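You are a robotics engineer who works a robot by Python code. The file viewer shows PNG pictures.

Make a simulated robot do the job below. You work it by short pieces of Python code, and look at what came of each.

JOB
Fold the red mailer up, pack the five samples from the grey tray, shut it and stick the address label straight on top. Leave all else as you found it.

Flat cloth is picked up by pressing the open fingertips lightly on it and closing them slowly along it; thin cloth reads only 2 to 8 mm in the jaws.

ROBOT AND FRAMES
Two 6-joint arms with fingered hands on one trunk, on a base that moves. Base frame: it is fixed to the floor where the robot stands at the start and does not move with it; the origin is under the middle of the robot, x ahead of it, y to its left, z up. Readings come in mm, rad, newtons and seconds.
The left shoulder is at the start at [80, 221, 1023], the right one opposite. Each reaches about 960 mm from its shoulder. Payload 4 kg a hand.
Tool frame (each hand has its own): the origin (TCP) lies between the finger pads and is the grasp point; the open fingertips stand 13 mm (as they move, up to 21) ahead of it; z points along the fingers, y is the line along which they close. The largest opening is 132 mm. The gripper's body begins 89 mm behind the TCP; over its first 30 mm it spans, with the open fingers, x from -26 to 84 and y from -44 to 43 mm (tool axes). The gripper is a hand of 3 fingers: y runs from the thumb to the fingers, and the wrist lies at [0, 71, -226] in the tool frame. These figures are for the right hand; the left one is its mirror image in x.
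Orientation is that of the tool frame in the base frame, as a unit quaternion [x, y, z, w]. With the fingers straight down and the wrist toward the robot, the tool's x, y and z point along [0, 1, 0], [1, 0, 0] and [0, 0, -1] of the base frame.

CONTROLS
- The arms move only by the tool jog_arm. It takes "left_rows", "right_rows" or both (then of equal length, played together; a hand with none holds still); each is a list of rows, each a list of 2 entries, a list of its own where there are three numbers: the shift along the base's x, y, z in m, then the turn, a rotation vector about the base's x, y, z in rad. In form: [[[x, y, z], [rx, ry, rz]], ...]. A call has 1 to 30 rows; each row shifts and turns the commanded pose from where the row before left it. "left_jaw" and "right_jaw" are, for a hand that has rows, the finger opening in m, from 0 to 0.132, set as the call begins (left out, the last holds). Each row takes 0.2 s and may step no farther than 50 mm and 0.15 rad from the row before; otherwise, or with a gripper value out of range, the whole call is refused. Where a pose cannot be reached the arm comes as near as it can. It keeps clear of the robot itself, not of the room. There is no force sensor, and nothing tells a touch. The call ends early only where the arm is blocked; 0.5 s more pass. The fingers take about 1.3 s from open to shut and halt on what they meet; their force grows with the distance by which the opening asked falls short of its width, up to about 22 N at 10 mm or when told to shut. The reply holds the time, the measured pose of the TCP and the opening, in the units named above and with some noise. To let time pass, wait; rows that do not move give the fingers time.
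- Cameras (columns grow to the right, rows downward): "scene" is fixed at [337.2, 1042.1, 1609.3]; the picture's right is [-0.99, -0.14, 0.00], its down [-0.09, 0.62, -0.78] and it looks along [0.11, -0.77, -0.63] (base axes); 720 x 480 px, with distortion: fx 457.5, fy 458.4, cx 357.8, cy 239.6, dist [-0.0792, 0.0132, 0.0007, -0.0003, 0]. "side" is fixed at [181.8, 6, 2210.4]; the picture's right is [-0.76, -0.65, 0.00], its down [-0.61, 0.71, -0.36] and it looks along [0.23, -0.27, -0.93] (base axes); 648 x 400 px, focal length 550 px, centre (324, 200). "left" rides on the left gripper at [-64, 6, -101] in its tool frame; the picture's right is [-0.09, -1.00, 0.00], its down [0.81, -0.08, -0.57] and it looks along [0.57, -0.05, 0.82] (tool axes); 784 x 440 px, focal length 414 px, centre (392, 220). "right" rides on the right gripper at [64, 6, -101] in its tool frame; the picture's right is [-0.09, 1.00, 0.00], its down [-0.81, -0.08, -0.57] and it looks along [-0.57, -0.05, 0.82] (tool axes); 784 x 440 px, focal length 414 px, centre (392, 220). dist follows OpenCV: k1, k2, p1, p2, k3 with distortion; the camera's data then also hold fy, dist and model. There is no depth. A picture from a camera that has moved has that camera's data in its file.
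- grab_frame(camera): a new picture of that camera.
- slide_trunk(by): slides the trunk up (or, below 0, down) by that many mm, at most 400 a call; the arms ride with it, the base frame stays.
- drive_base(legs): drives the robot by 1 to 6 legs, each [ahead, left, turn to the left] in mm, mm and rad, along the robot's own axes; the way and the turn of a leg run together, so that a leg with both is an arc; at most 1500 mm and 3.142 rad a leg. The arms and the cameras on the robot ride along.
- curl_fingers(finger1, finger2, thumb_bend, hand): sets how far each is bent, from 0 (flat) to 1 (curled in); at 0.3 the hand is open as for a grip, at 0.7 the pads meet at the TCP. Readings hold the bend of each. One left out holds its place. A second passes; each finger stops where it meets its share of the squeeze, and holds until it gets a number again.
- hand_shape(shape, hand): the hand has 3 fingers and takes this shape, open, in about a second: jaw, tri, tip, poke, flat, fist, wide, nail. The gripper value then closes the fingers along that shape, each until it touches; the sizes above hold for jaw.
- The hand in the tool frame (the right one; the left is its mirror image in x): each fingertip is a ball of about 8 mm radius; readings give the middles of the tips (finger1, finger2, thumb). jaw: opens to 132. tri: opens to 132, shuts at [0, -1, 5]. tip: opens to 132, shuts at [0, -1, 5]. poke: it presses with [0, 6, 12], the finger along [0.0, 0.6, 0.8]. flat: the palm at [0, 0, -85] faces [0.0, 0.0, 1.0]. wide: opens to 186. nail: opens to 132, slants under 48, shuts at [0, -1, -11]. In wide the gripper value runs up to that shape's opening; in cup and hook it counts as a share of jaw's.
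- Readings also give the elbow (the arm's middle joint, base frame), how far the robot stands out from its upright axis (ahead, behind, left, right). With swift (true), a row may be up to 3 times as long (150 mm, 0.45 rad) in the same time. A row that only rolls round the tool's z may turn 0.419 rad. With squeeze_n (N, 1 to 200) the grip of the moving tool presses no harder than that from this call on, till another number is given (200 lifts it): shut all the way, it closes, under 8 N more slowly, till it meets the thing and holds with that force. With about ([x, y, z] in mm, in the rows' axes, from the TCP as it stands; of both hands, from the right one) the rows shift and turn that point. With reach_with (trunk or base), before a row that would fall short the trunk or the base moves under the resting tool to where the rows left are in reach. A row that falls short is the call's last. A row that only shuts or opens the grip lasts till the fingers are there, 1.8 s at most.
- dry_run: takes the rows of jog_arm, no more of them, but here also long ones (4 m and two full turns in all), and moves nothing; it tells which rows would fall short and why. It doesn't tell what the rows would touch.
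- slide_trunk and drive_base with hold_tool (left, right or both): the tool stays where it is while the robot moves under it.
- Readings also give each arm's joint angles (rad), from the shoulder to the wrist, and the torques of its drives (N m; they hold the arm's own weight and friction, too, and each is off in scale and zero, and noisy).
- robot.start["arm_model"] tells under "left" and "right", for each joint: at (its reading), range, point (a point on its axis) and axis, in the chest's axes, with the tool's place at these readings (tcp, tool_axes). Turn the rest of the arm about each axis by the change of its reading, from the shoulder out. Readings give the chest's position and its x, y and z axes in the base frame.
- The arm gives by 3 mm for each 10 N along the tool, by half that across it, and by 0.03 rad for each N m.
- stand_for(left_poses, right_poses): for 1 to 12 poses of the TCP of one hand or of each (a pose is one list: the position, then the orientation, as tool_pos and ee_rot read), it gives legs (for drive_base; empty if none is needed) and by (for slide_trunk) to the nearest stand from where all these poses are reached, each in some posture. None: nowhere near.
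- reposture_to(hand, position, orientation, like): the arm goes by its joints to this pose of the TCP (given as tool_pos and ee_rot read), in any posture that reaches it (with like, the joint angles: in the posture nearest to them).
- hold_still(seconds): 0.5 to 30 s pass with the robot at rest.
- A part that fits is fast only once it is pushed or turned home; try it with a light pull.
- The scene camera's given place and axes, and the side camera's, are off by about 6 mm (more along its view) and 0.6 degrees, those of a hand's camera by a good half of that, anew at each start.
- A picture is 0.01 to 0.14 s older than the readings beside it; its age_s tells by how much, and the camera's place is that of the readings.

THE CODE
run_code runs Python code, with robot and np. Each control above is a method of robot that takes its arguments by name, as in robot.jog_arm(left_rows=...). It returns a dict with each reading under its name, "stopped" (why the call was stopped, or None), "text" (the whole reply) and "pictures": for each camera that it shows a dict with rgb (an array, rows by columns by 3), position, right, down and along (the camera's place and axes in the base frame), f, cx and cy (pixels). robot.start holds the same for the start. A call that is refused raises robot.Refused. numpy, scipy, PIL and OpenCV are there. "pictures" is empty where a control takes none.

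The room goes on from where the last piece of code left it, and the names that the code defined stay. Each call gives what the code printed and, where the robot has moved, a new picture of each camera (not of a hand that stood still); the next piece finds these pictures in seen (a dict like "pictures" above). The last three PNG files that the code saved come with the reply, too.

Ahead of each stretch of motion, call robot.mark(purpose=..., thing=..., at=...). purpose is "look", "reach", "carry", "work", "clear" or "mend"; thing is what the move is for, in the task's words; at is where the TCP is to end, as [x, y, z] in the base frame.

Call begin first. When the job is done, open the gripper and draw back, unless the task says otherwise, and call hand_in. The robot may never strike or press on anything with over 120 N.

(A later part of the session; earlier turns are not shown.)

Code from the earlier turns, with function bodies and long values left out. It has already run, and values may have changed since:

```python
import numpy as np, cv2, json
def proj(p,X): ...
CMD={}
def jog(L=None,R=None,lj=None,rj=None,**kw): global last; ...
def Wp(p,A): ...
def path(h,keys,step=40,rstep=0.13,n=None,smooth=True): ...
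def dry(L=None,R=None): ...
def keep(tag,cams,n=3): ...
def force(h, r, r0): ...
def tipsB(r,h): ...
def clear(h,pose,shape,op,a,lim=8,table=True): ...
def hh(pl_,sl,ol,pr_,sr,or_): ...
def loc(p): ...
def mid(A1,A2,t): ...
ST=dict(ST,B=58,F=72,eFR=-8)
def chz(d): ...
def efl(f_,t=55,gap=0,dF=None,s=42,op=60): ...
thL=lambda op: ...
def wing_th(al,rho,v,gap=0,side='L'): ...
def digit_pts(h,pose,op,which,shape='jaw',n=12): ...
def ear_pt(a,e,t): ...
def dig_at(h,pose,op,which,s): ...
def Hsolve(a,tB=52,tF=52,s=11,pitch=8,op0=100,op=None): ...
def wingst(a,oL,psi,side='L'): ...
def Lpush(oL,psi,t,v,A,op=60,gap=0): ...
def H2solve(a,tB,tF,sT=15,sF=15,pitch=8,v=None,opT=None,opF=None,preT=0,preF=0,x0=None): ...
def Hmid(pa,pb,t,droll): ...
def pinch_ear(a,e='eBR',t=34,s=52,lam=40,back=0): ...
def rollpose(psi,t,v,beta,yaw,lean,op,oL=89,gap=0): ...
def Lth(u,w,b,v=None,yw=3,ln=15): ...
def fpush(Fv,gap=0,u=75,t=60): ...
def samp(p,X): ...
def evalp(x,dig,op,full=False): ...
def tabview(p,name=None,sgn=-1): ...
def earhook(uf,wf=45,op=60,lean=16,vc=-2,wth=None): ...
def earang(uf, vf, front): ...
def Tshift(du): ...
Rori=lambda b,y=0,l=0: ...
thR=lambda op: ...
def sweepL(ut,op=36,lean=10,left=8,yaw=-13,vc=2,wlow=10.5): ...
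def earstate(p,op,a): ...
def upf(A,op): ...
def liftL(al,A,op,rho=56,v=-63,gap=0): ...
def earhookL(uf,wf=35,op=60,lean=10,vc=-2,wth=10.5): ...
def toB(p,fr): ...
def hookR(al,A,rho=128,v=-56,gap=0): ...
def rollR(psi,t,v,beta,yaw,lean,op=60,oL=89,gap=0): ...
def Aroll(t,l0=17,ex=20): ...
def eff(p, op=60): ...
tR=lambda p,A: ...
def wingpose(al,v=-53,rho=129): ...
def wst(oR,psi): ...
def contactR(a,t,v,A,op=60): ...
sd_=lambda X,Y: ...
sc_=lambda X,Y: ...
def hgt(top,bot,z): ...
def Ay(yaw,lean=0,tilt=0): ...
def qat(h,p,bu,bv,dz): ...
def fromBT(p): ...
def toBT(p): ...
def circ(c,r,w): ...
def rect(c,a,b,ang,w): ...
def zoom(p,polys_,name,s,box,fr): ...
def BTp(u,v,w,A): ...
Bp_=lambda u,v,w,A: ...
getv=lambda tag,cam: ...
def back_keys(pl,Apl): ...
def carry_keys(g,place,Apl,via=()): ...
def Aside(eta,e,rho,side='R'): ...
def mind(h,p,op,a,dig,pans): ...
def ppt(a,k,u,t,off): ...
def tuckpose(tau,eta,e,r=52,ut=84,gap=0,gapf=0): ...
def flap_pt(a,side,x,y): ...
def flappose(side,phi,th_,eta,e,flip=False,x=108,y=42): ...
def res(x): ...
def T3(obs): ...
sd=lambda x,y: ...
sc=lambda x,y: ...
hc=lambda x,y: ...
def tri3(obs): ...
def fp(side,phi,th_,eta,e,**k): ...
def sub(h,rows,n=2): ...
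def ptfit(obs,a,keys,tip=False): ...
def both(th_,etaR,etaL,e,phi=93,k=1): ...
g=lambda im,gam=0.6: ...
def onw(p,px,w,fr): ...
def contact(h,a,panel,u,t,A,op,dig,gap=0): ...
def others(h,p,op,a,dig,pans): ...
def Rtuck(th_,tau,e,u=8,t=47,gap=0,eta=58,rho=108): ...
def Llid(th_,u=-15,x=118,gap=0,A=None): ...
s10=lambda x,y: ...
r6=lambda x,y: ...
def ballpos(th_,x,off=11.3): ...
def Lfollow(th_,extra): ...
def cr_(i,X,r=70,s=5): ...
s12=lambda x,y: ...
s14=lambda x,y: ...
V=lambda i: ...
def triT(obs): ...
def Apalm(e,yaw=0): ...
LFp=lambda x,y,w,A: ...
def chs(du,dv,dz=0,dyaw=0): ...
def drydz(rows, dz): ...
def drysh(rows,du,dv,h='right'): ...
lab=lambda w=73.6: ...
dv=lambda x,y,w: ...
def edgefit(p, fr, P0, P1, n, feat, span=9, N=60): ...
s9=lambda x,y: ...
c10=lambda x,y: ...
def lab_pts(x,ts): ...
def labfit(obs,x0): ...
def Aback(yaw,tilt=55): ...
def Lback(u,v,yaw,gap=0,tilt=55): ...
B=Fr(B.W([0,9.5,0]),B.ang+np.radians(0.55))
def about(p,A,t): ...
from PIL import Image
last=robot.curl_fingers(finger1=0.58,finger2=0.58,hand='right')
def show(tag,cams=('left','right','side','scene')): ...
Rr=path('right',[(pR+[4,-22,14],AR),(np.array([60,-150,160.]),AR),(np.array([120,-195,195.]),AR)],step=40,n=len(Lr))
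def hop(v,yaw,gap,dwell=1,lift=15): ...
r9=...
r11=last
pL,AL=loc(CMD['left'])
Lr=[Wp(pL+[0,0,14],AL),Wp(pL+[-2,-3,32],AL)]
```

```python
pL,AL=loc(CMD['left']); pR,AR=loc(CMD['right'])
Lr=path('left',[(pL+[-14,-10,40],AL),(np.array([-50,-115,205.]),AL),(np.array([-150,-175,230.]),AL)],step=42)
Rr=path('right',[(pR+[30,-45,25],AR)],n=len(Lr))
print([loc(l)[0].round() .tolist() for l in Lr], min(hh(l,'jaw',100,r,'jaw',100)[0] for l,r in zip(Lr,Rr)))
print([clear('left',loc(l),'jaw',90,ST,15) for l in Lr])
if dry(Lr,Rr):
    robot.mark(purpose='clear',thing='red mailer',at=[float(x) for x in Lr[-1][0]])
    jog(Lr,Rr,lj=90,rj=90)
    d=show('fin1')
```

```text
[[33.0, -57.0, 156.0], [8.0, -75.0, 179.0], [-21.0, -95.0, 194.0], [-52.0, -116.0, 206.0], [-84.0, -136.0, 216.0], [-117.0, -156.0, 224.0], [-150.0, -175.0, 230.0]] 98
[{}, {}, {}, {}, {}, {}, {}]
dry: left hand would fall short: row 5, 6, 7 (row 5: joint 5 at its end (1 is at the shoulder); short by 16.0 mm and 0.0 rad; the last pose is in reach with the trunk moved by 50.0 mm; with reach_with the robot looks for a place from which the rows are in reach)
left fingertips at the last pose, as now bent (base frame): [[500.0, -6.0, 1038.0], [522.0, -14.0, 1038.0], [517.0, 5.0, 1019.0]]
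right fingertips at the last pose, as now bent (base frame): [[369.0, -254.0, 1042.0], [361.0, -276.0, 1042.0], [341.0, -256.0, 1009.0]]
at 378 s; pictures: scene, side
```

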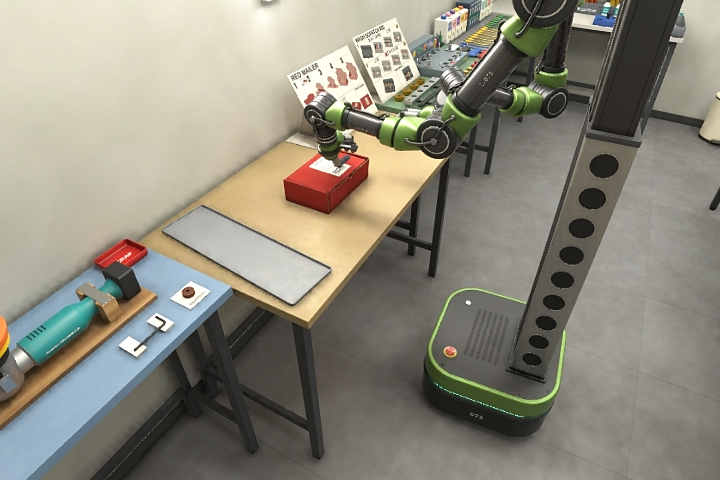

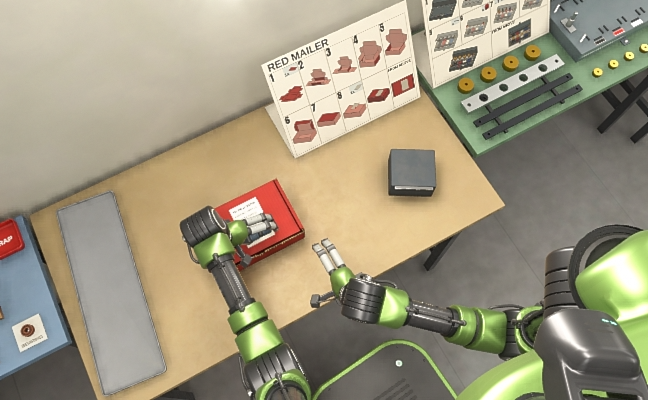

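```python
done=False
for yaw,fin in [(25,(-100,-190,220)),(35,(-90,-190,215)),(45,(-80,-190,210))]:
    Af=Aback(yaw,55)
    Lr=path('left',[(pL+[-10,-12,40],mid(AL,Af,0.2)),(np.array([-25,-120,198.]),mid(AL,Af,0.6)),(np.array(fin,float),Af)],step=42)
    Rr=path('right',[(pR+[40,-45,25],AR)],n=len(Lr))
    m=min(hh(l,'jaw',100,r,'jaw',100)[0] for l,r in zip(Lr,Rr)); cl=[clear('left',loc(l),'jaw',90,ST,12) for l in Lr]
    print(yaw,len(Lr),m,cl)
    if m>50 and not any(cl) and dry(Lr,Rr):
        robot.mark(purpose='clear',thing='red mailer',at=[float(x) for x in Lr[-1][0]])
        jog(Lr,Rr,lj=90,rj=90); done=True
        break
if done: d=show('fin1')
```

```text
25 6 98 [{}, {}, {}, {}, {}, {}]
dry: every row is in reach
left n 6 at [ -98.6 -191.4  220. ] err [ 1.4 -1.4 -0. ] rot err [0.004, 0.003, -0.003] w 91.2
right n 6 at [ 161.6 -239.7  220.4] err [1.6 0.3 0.4] rot err [0.0, -0.003, -0.005] w 89.1
["left joints allow a turn about the tool's z of: [1.571, 0.0]", "right joints allow a turn about the tool's z of: [1.745, -0.524]"]
at 381 s; pictures: scene, right, left, side, left.png, right.png, both.png
```

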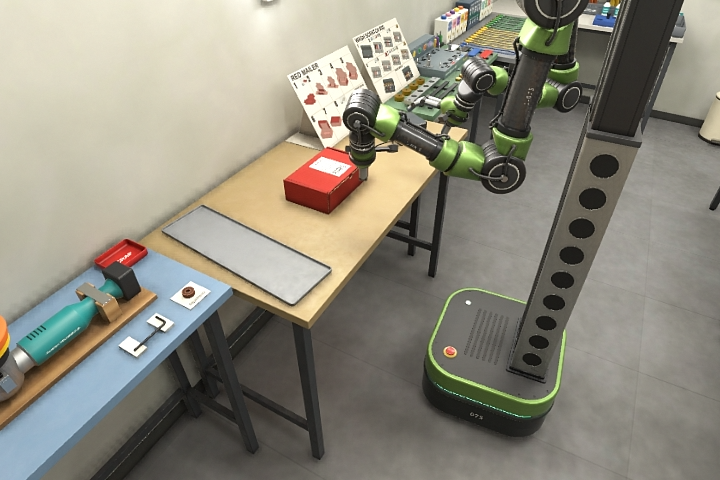

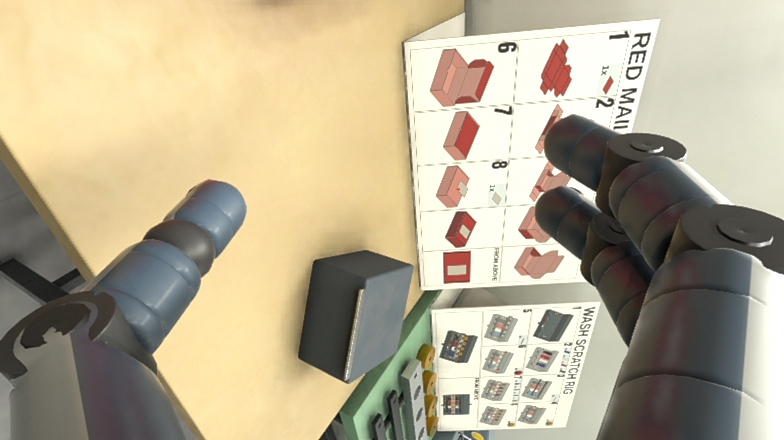

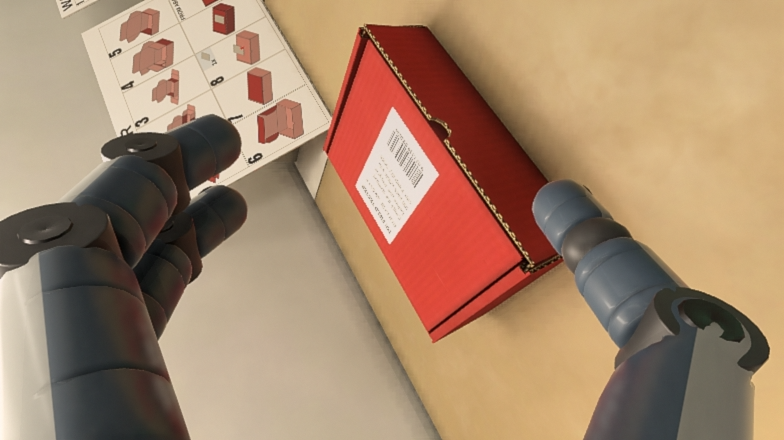

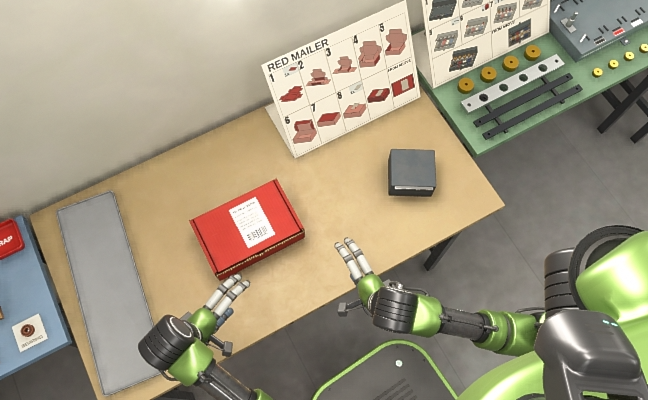

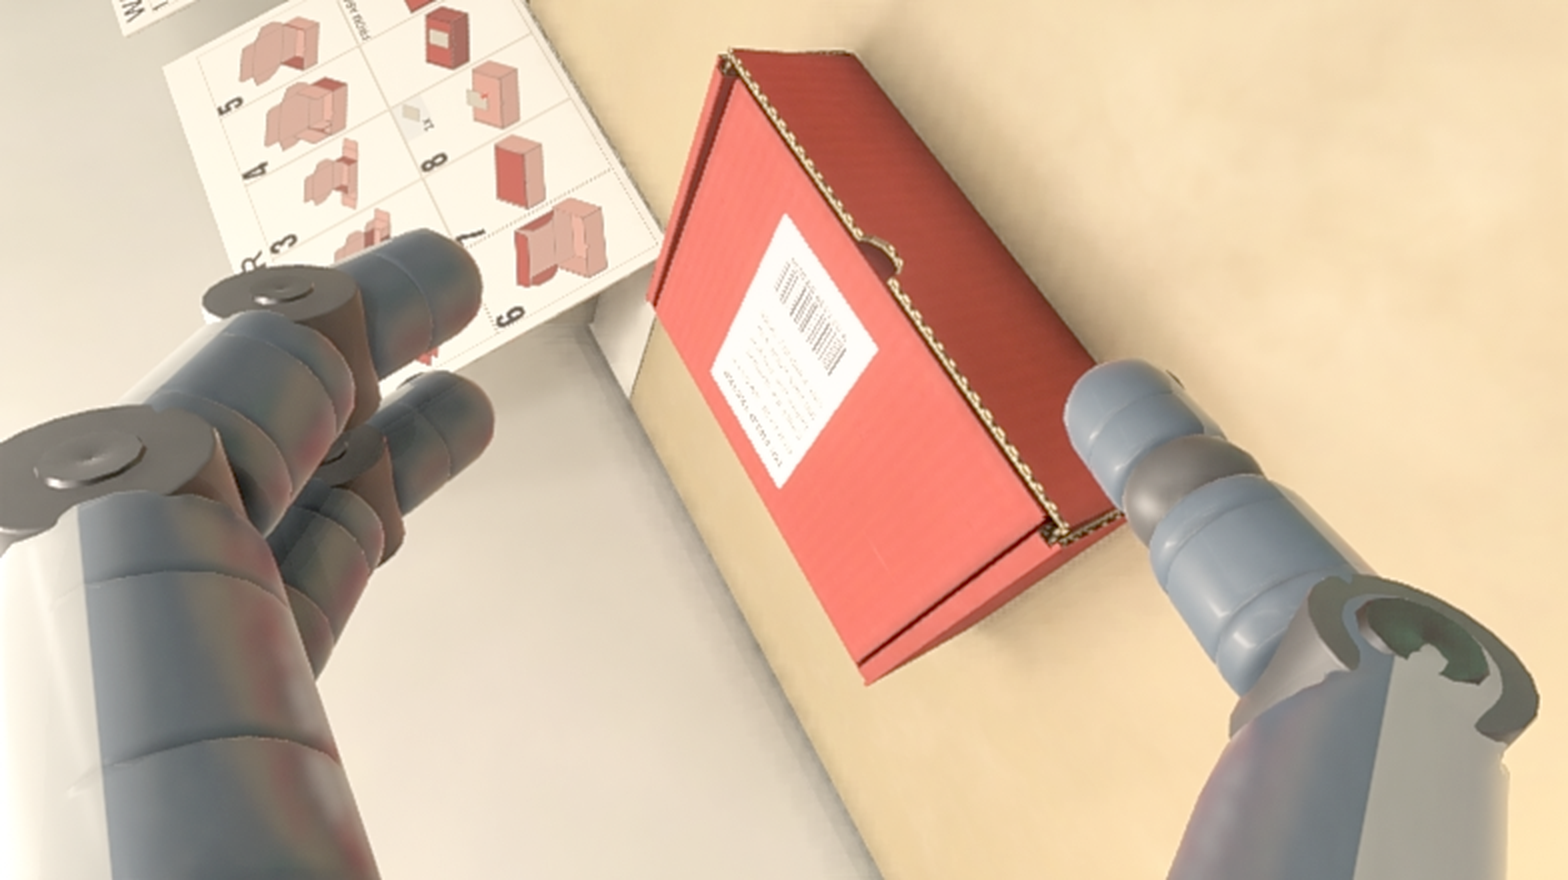

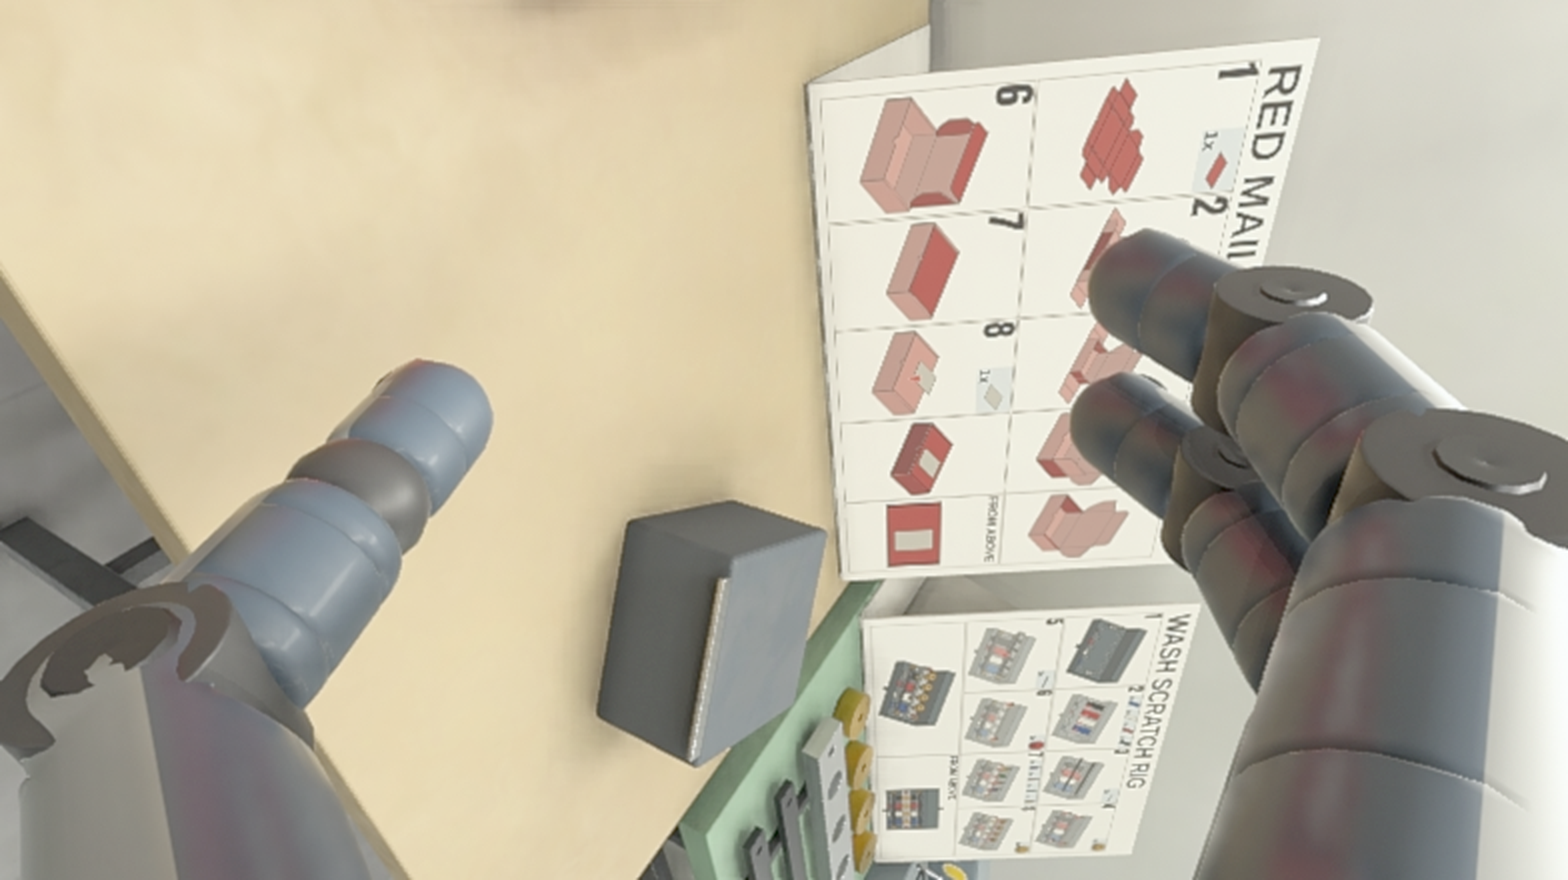

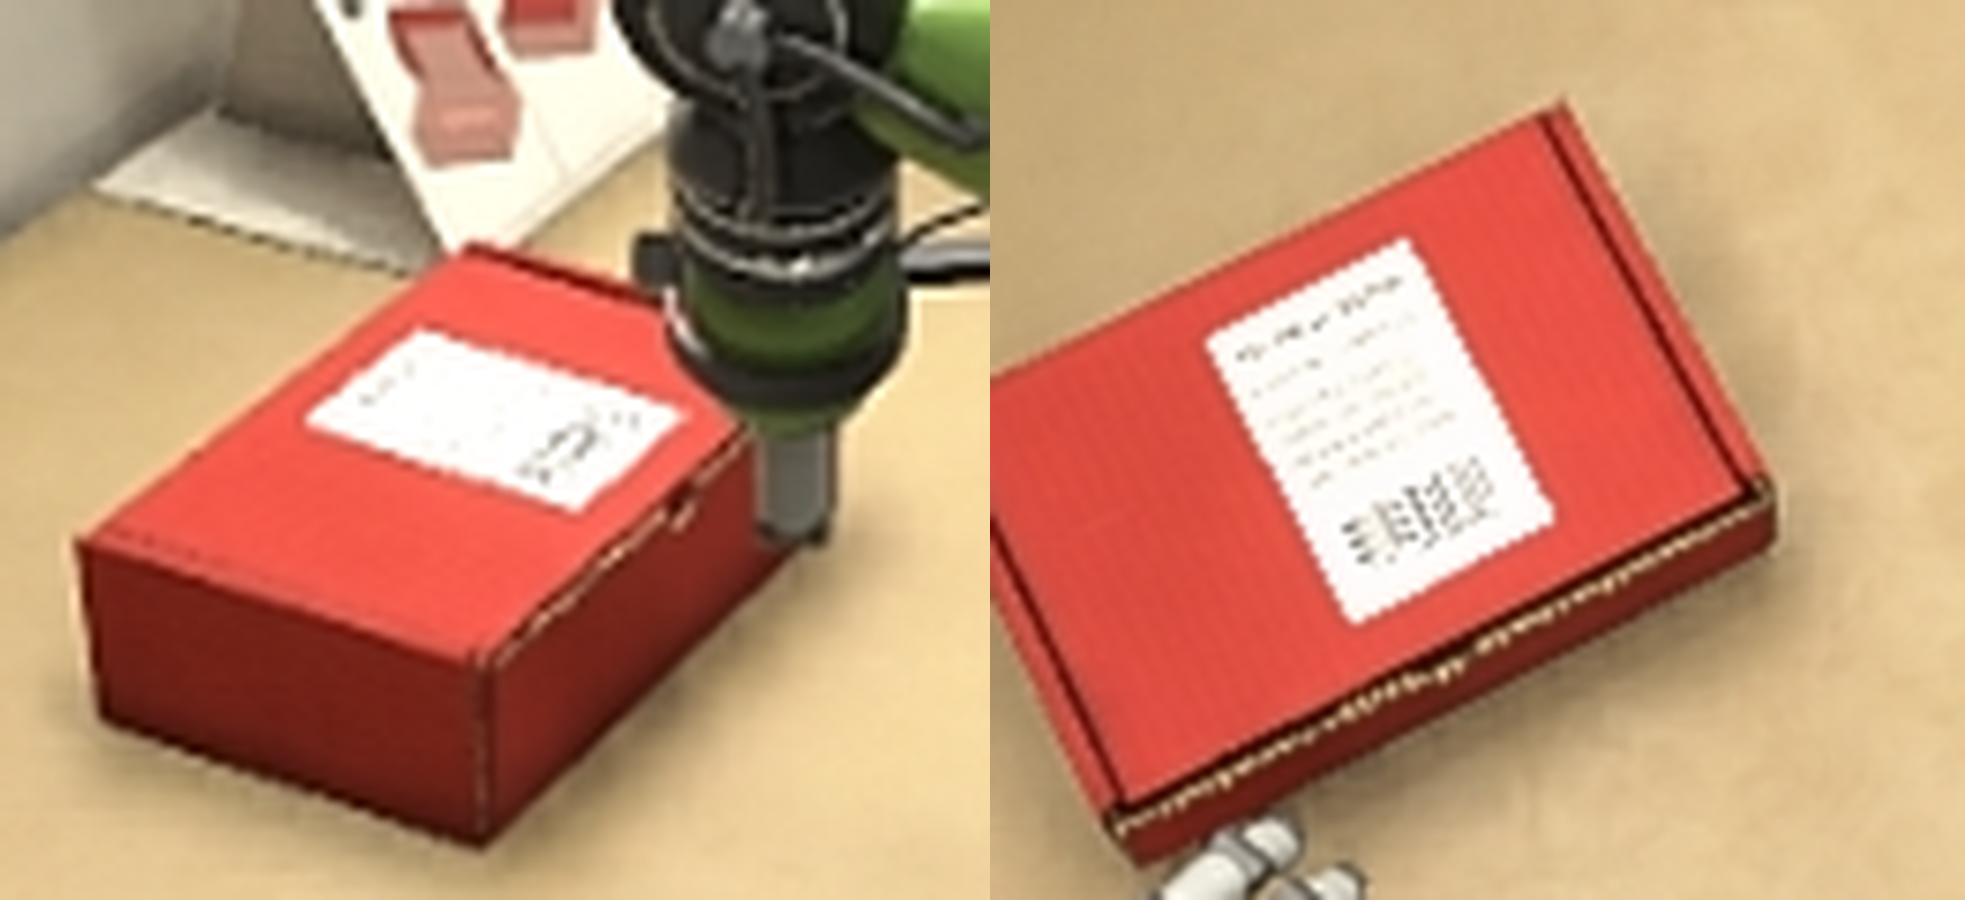

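```python
import cv2
d=keep('fin2',['side','scene','left'],5)
def rect(p,s=4):
    U,V=np.meshgrid(np.arange(-140,140,1/s),np.arange(100,-100,-1/s))
    W_=74.5+V*(5/155)
    X=B.W(np.c_[U.ravel(),V.ravel(),W_.ravel()]) if B.W(np.zeros((2,3))).shape==(2,3) else None
    q=proj(p,X).astype('float32')
    return cv2.remap(np.asarray(p['rgb']).astype('uint8'),q[:,0].reshape(U.shape),q[:,1].reshape(U.shape),cv2.INTER_CUBIC)
ims=[]
for c in ['side','left']:
    im=rect(d[c]); ims.append(im)
    r_,g_,b_=[im[...,i].astype(float) for i in range(3)]
    lab=((b_>150)&(g_>170)).astype('uint8'); lab[:, :300]=0; lab[:,900:]=0; lab[:120]=0; lab[680:]=0
    cs,_=cv2.findContours(lab,cv2.RETR_EXTERNAL,cv2.CHAIN_APPROX_NONE); c0=max(cs,key=cv2.contourArea)
    (cx,cy),(w,h),a=cv2.minAreaRect(c0)
    red=((r_-g_>70)).astype('uint8')
    # far edge of the box, and the label's far edge and sides
    xs=np.arange(200,920,4); ys=[np.argmax(red[:,x]) for x in xs]; kb=np.polyfit(xs,ys,1)
    m=np.zeros_like(lab); cv2.drawContours(m,[c0],-1,1,-1)
    yy=np.arange(int(cy-190),int(cy+190),3); xl=[np.argmax(m[y]) for y in yy]; xr=[m.shape[1]-np.argmax(m[y,::-1]) for y in yy]
    print(c,'label centre',round(cx/4-140,1),round(100-cy/4,1),'size',round(w/4,1),round(h/4,1),'side yaw',np.degrees(np.arctan([np.polyfit(yy,xl,1)[0],np.polyfit(yy,xr,1)[0]])).round(2),'box back edge yaw',round(-np.degrees(np.arctan(kb[0])),2))
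Image.fromarray(np.hstack(ims)).save('/tmp/rect.png')
s0=robot.start['pictures']
Image.fromarray(np.hstack([np.asarray(s0['side']['rgb']),np.asarray(d['side']['rgb']).astype('uint8')])).resize((1944,600),Image.LANCZOS).save('/tmp/cmp_side.png')
Image.fromarray(np.hstack([np.asarray(s0['scene']['rgb']),np.asarray(d['scene']['rgb']).astype('uint8')])).resize((1944,648),Image.LANCZOS).save('/tmp/cmp_scene.png')
```

```text
side label centre 14.3 -0.1 size 116.7 79.1 side yaw [ 0.53 -0.14] box back edge yaw -0.07
left label centre 17.1 2.1 size 116.4 77.9 side yaw [0.35 0.23] box back edge yaw -0.13
at 381 s; pictures: cmp_side.png, cmp_scene.png
```

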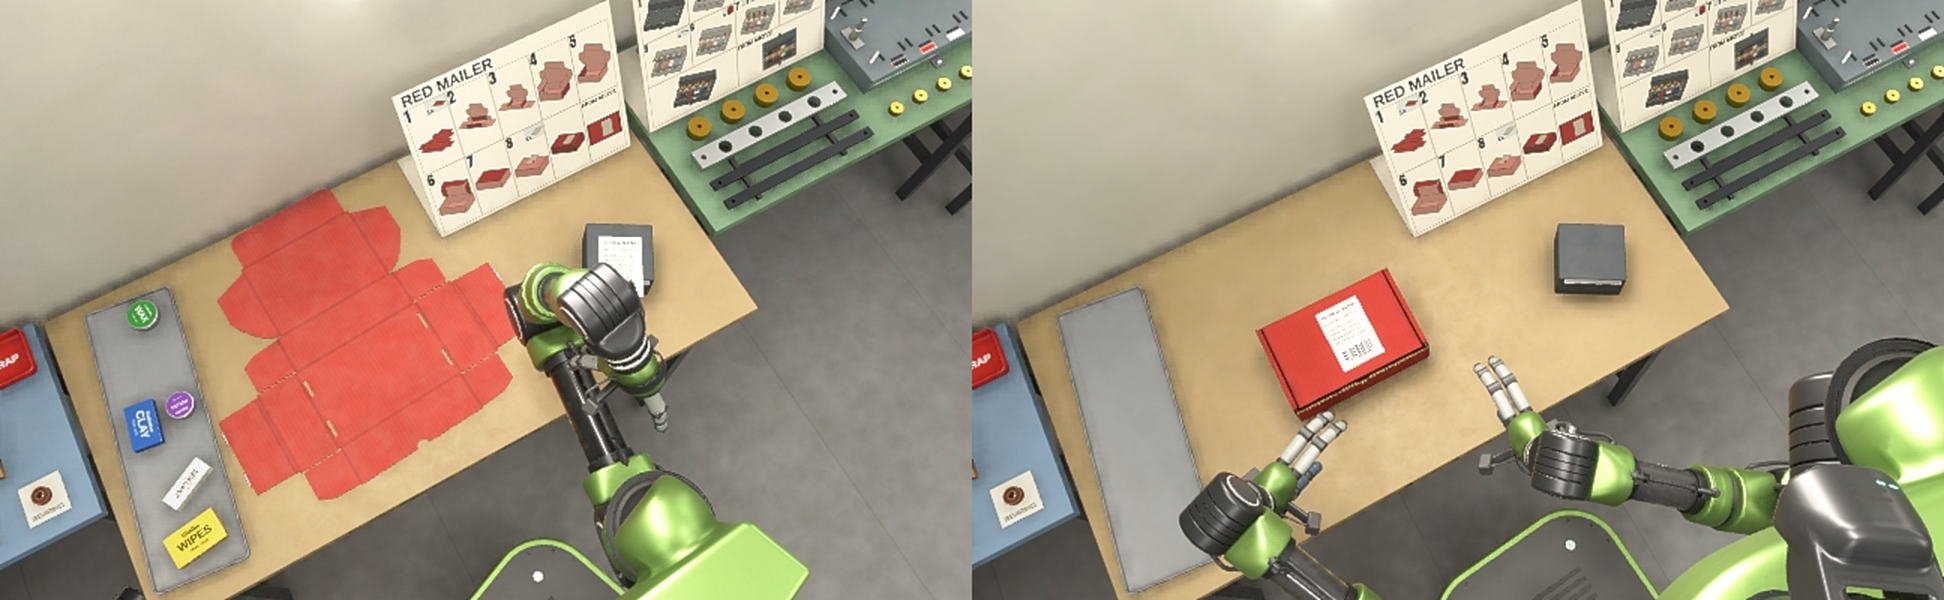

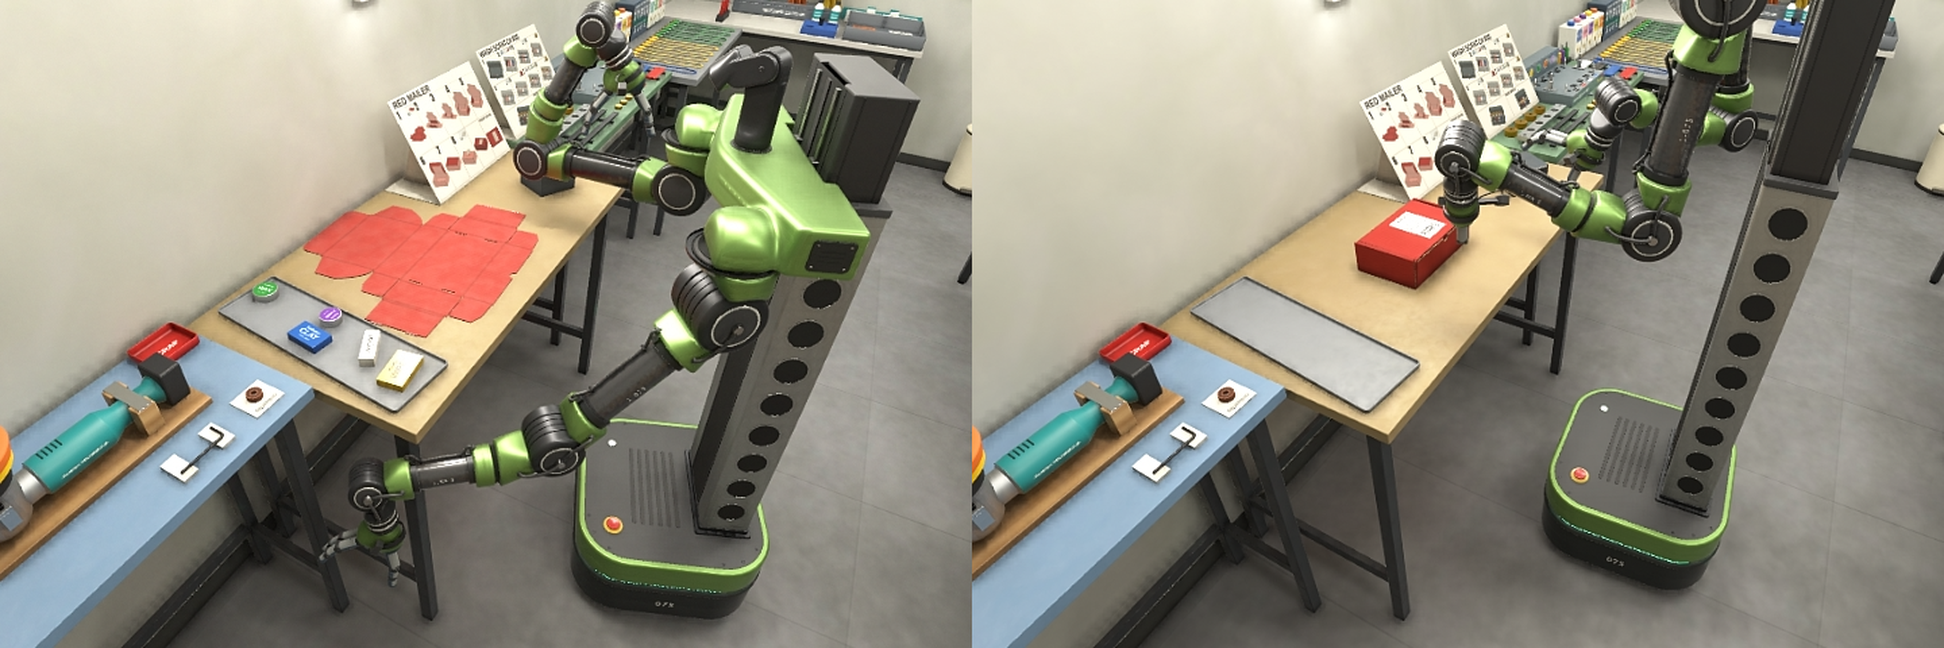

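Request:
hand_in()

```text
Handed in.
```

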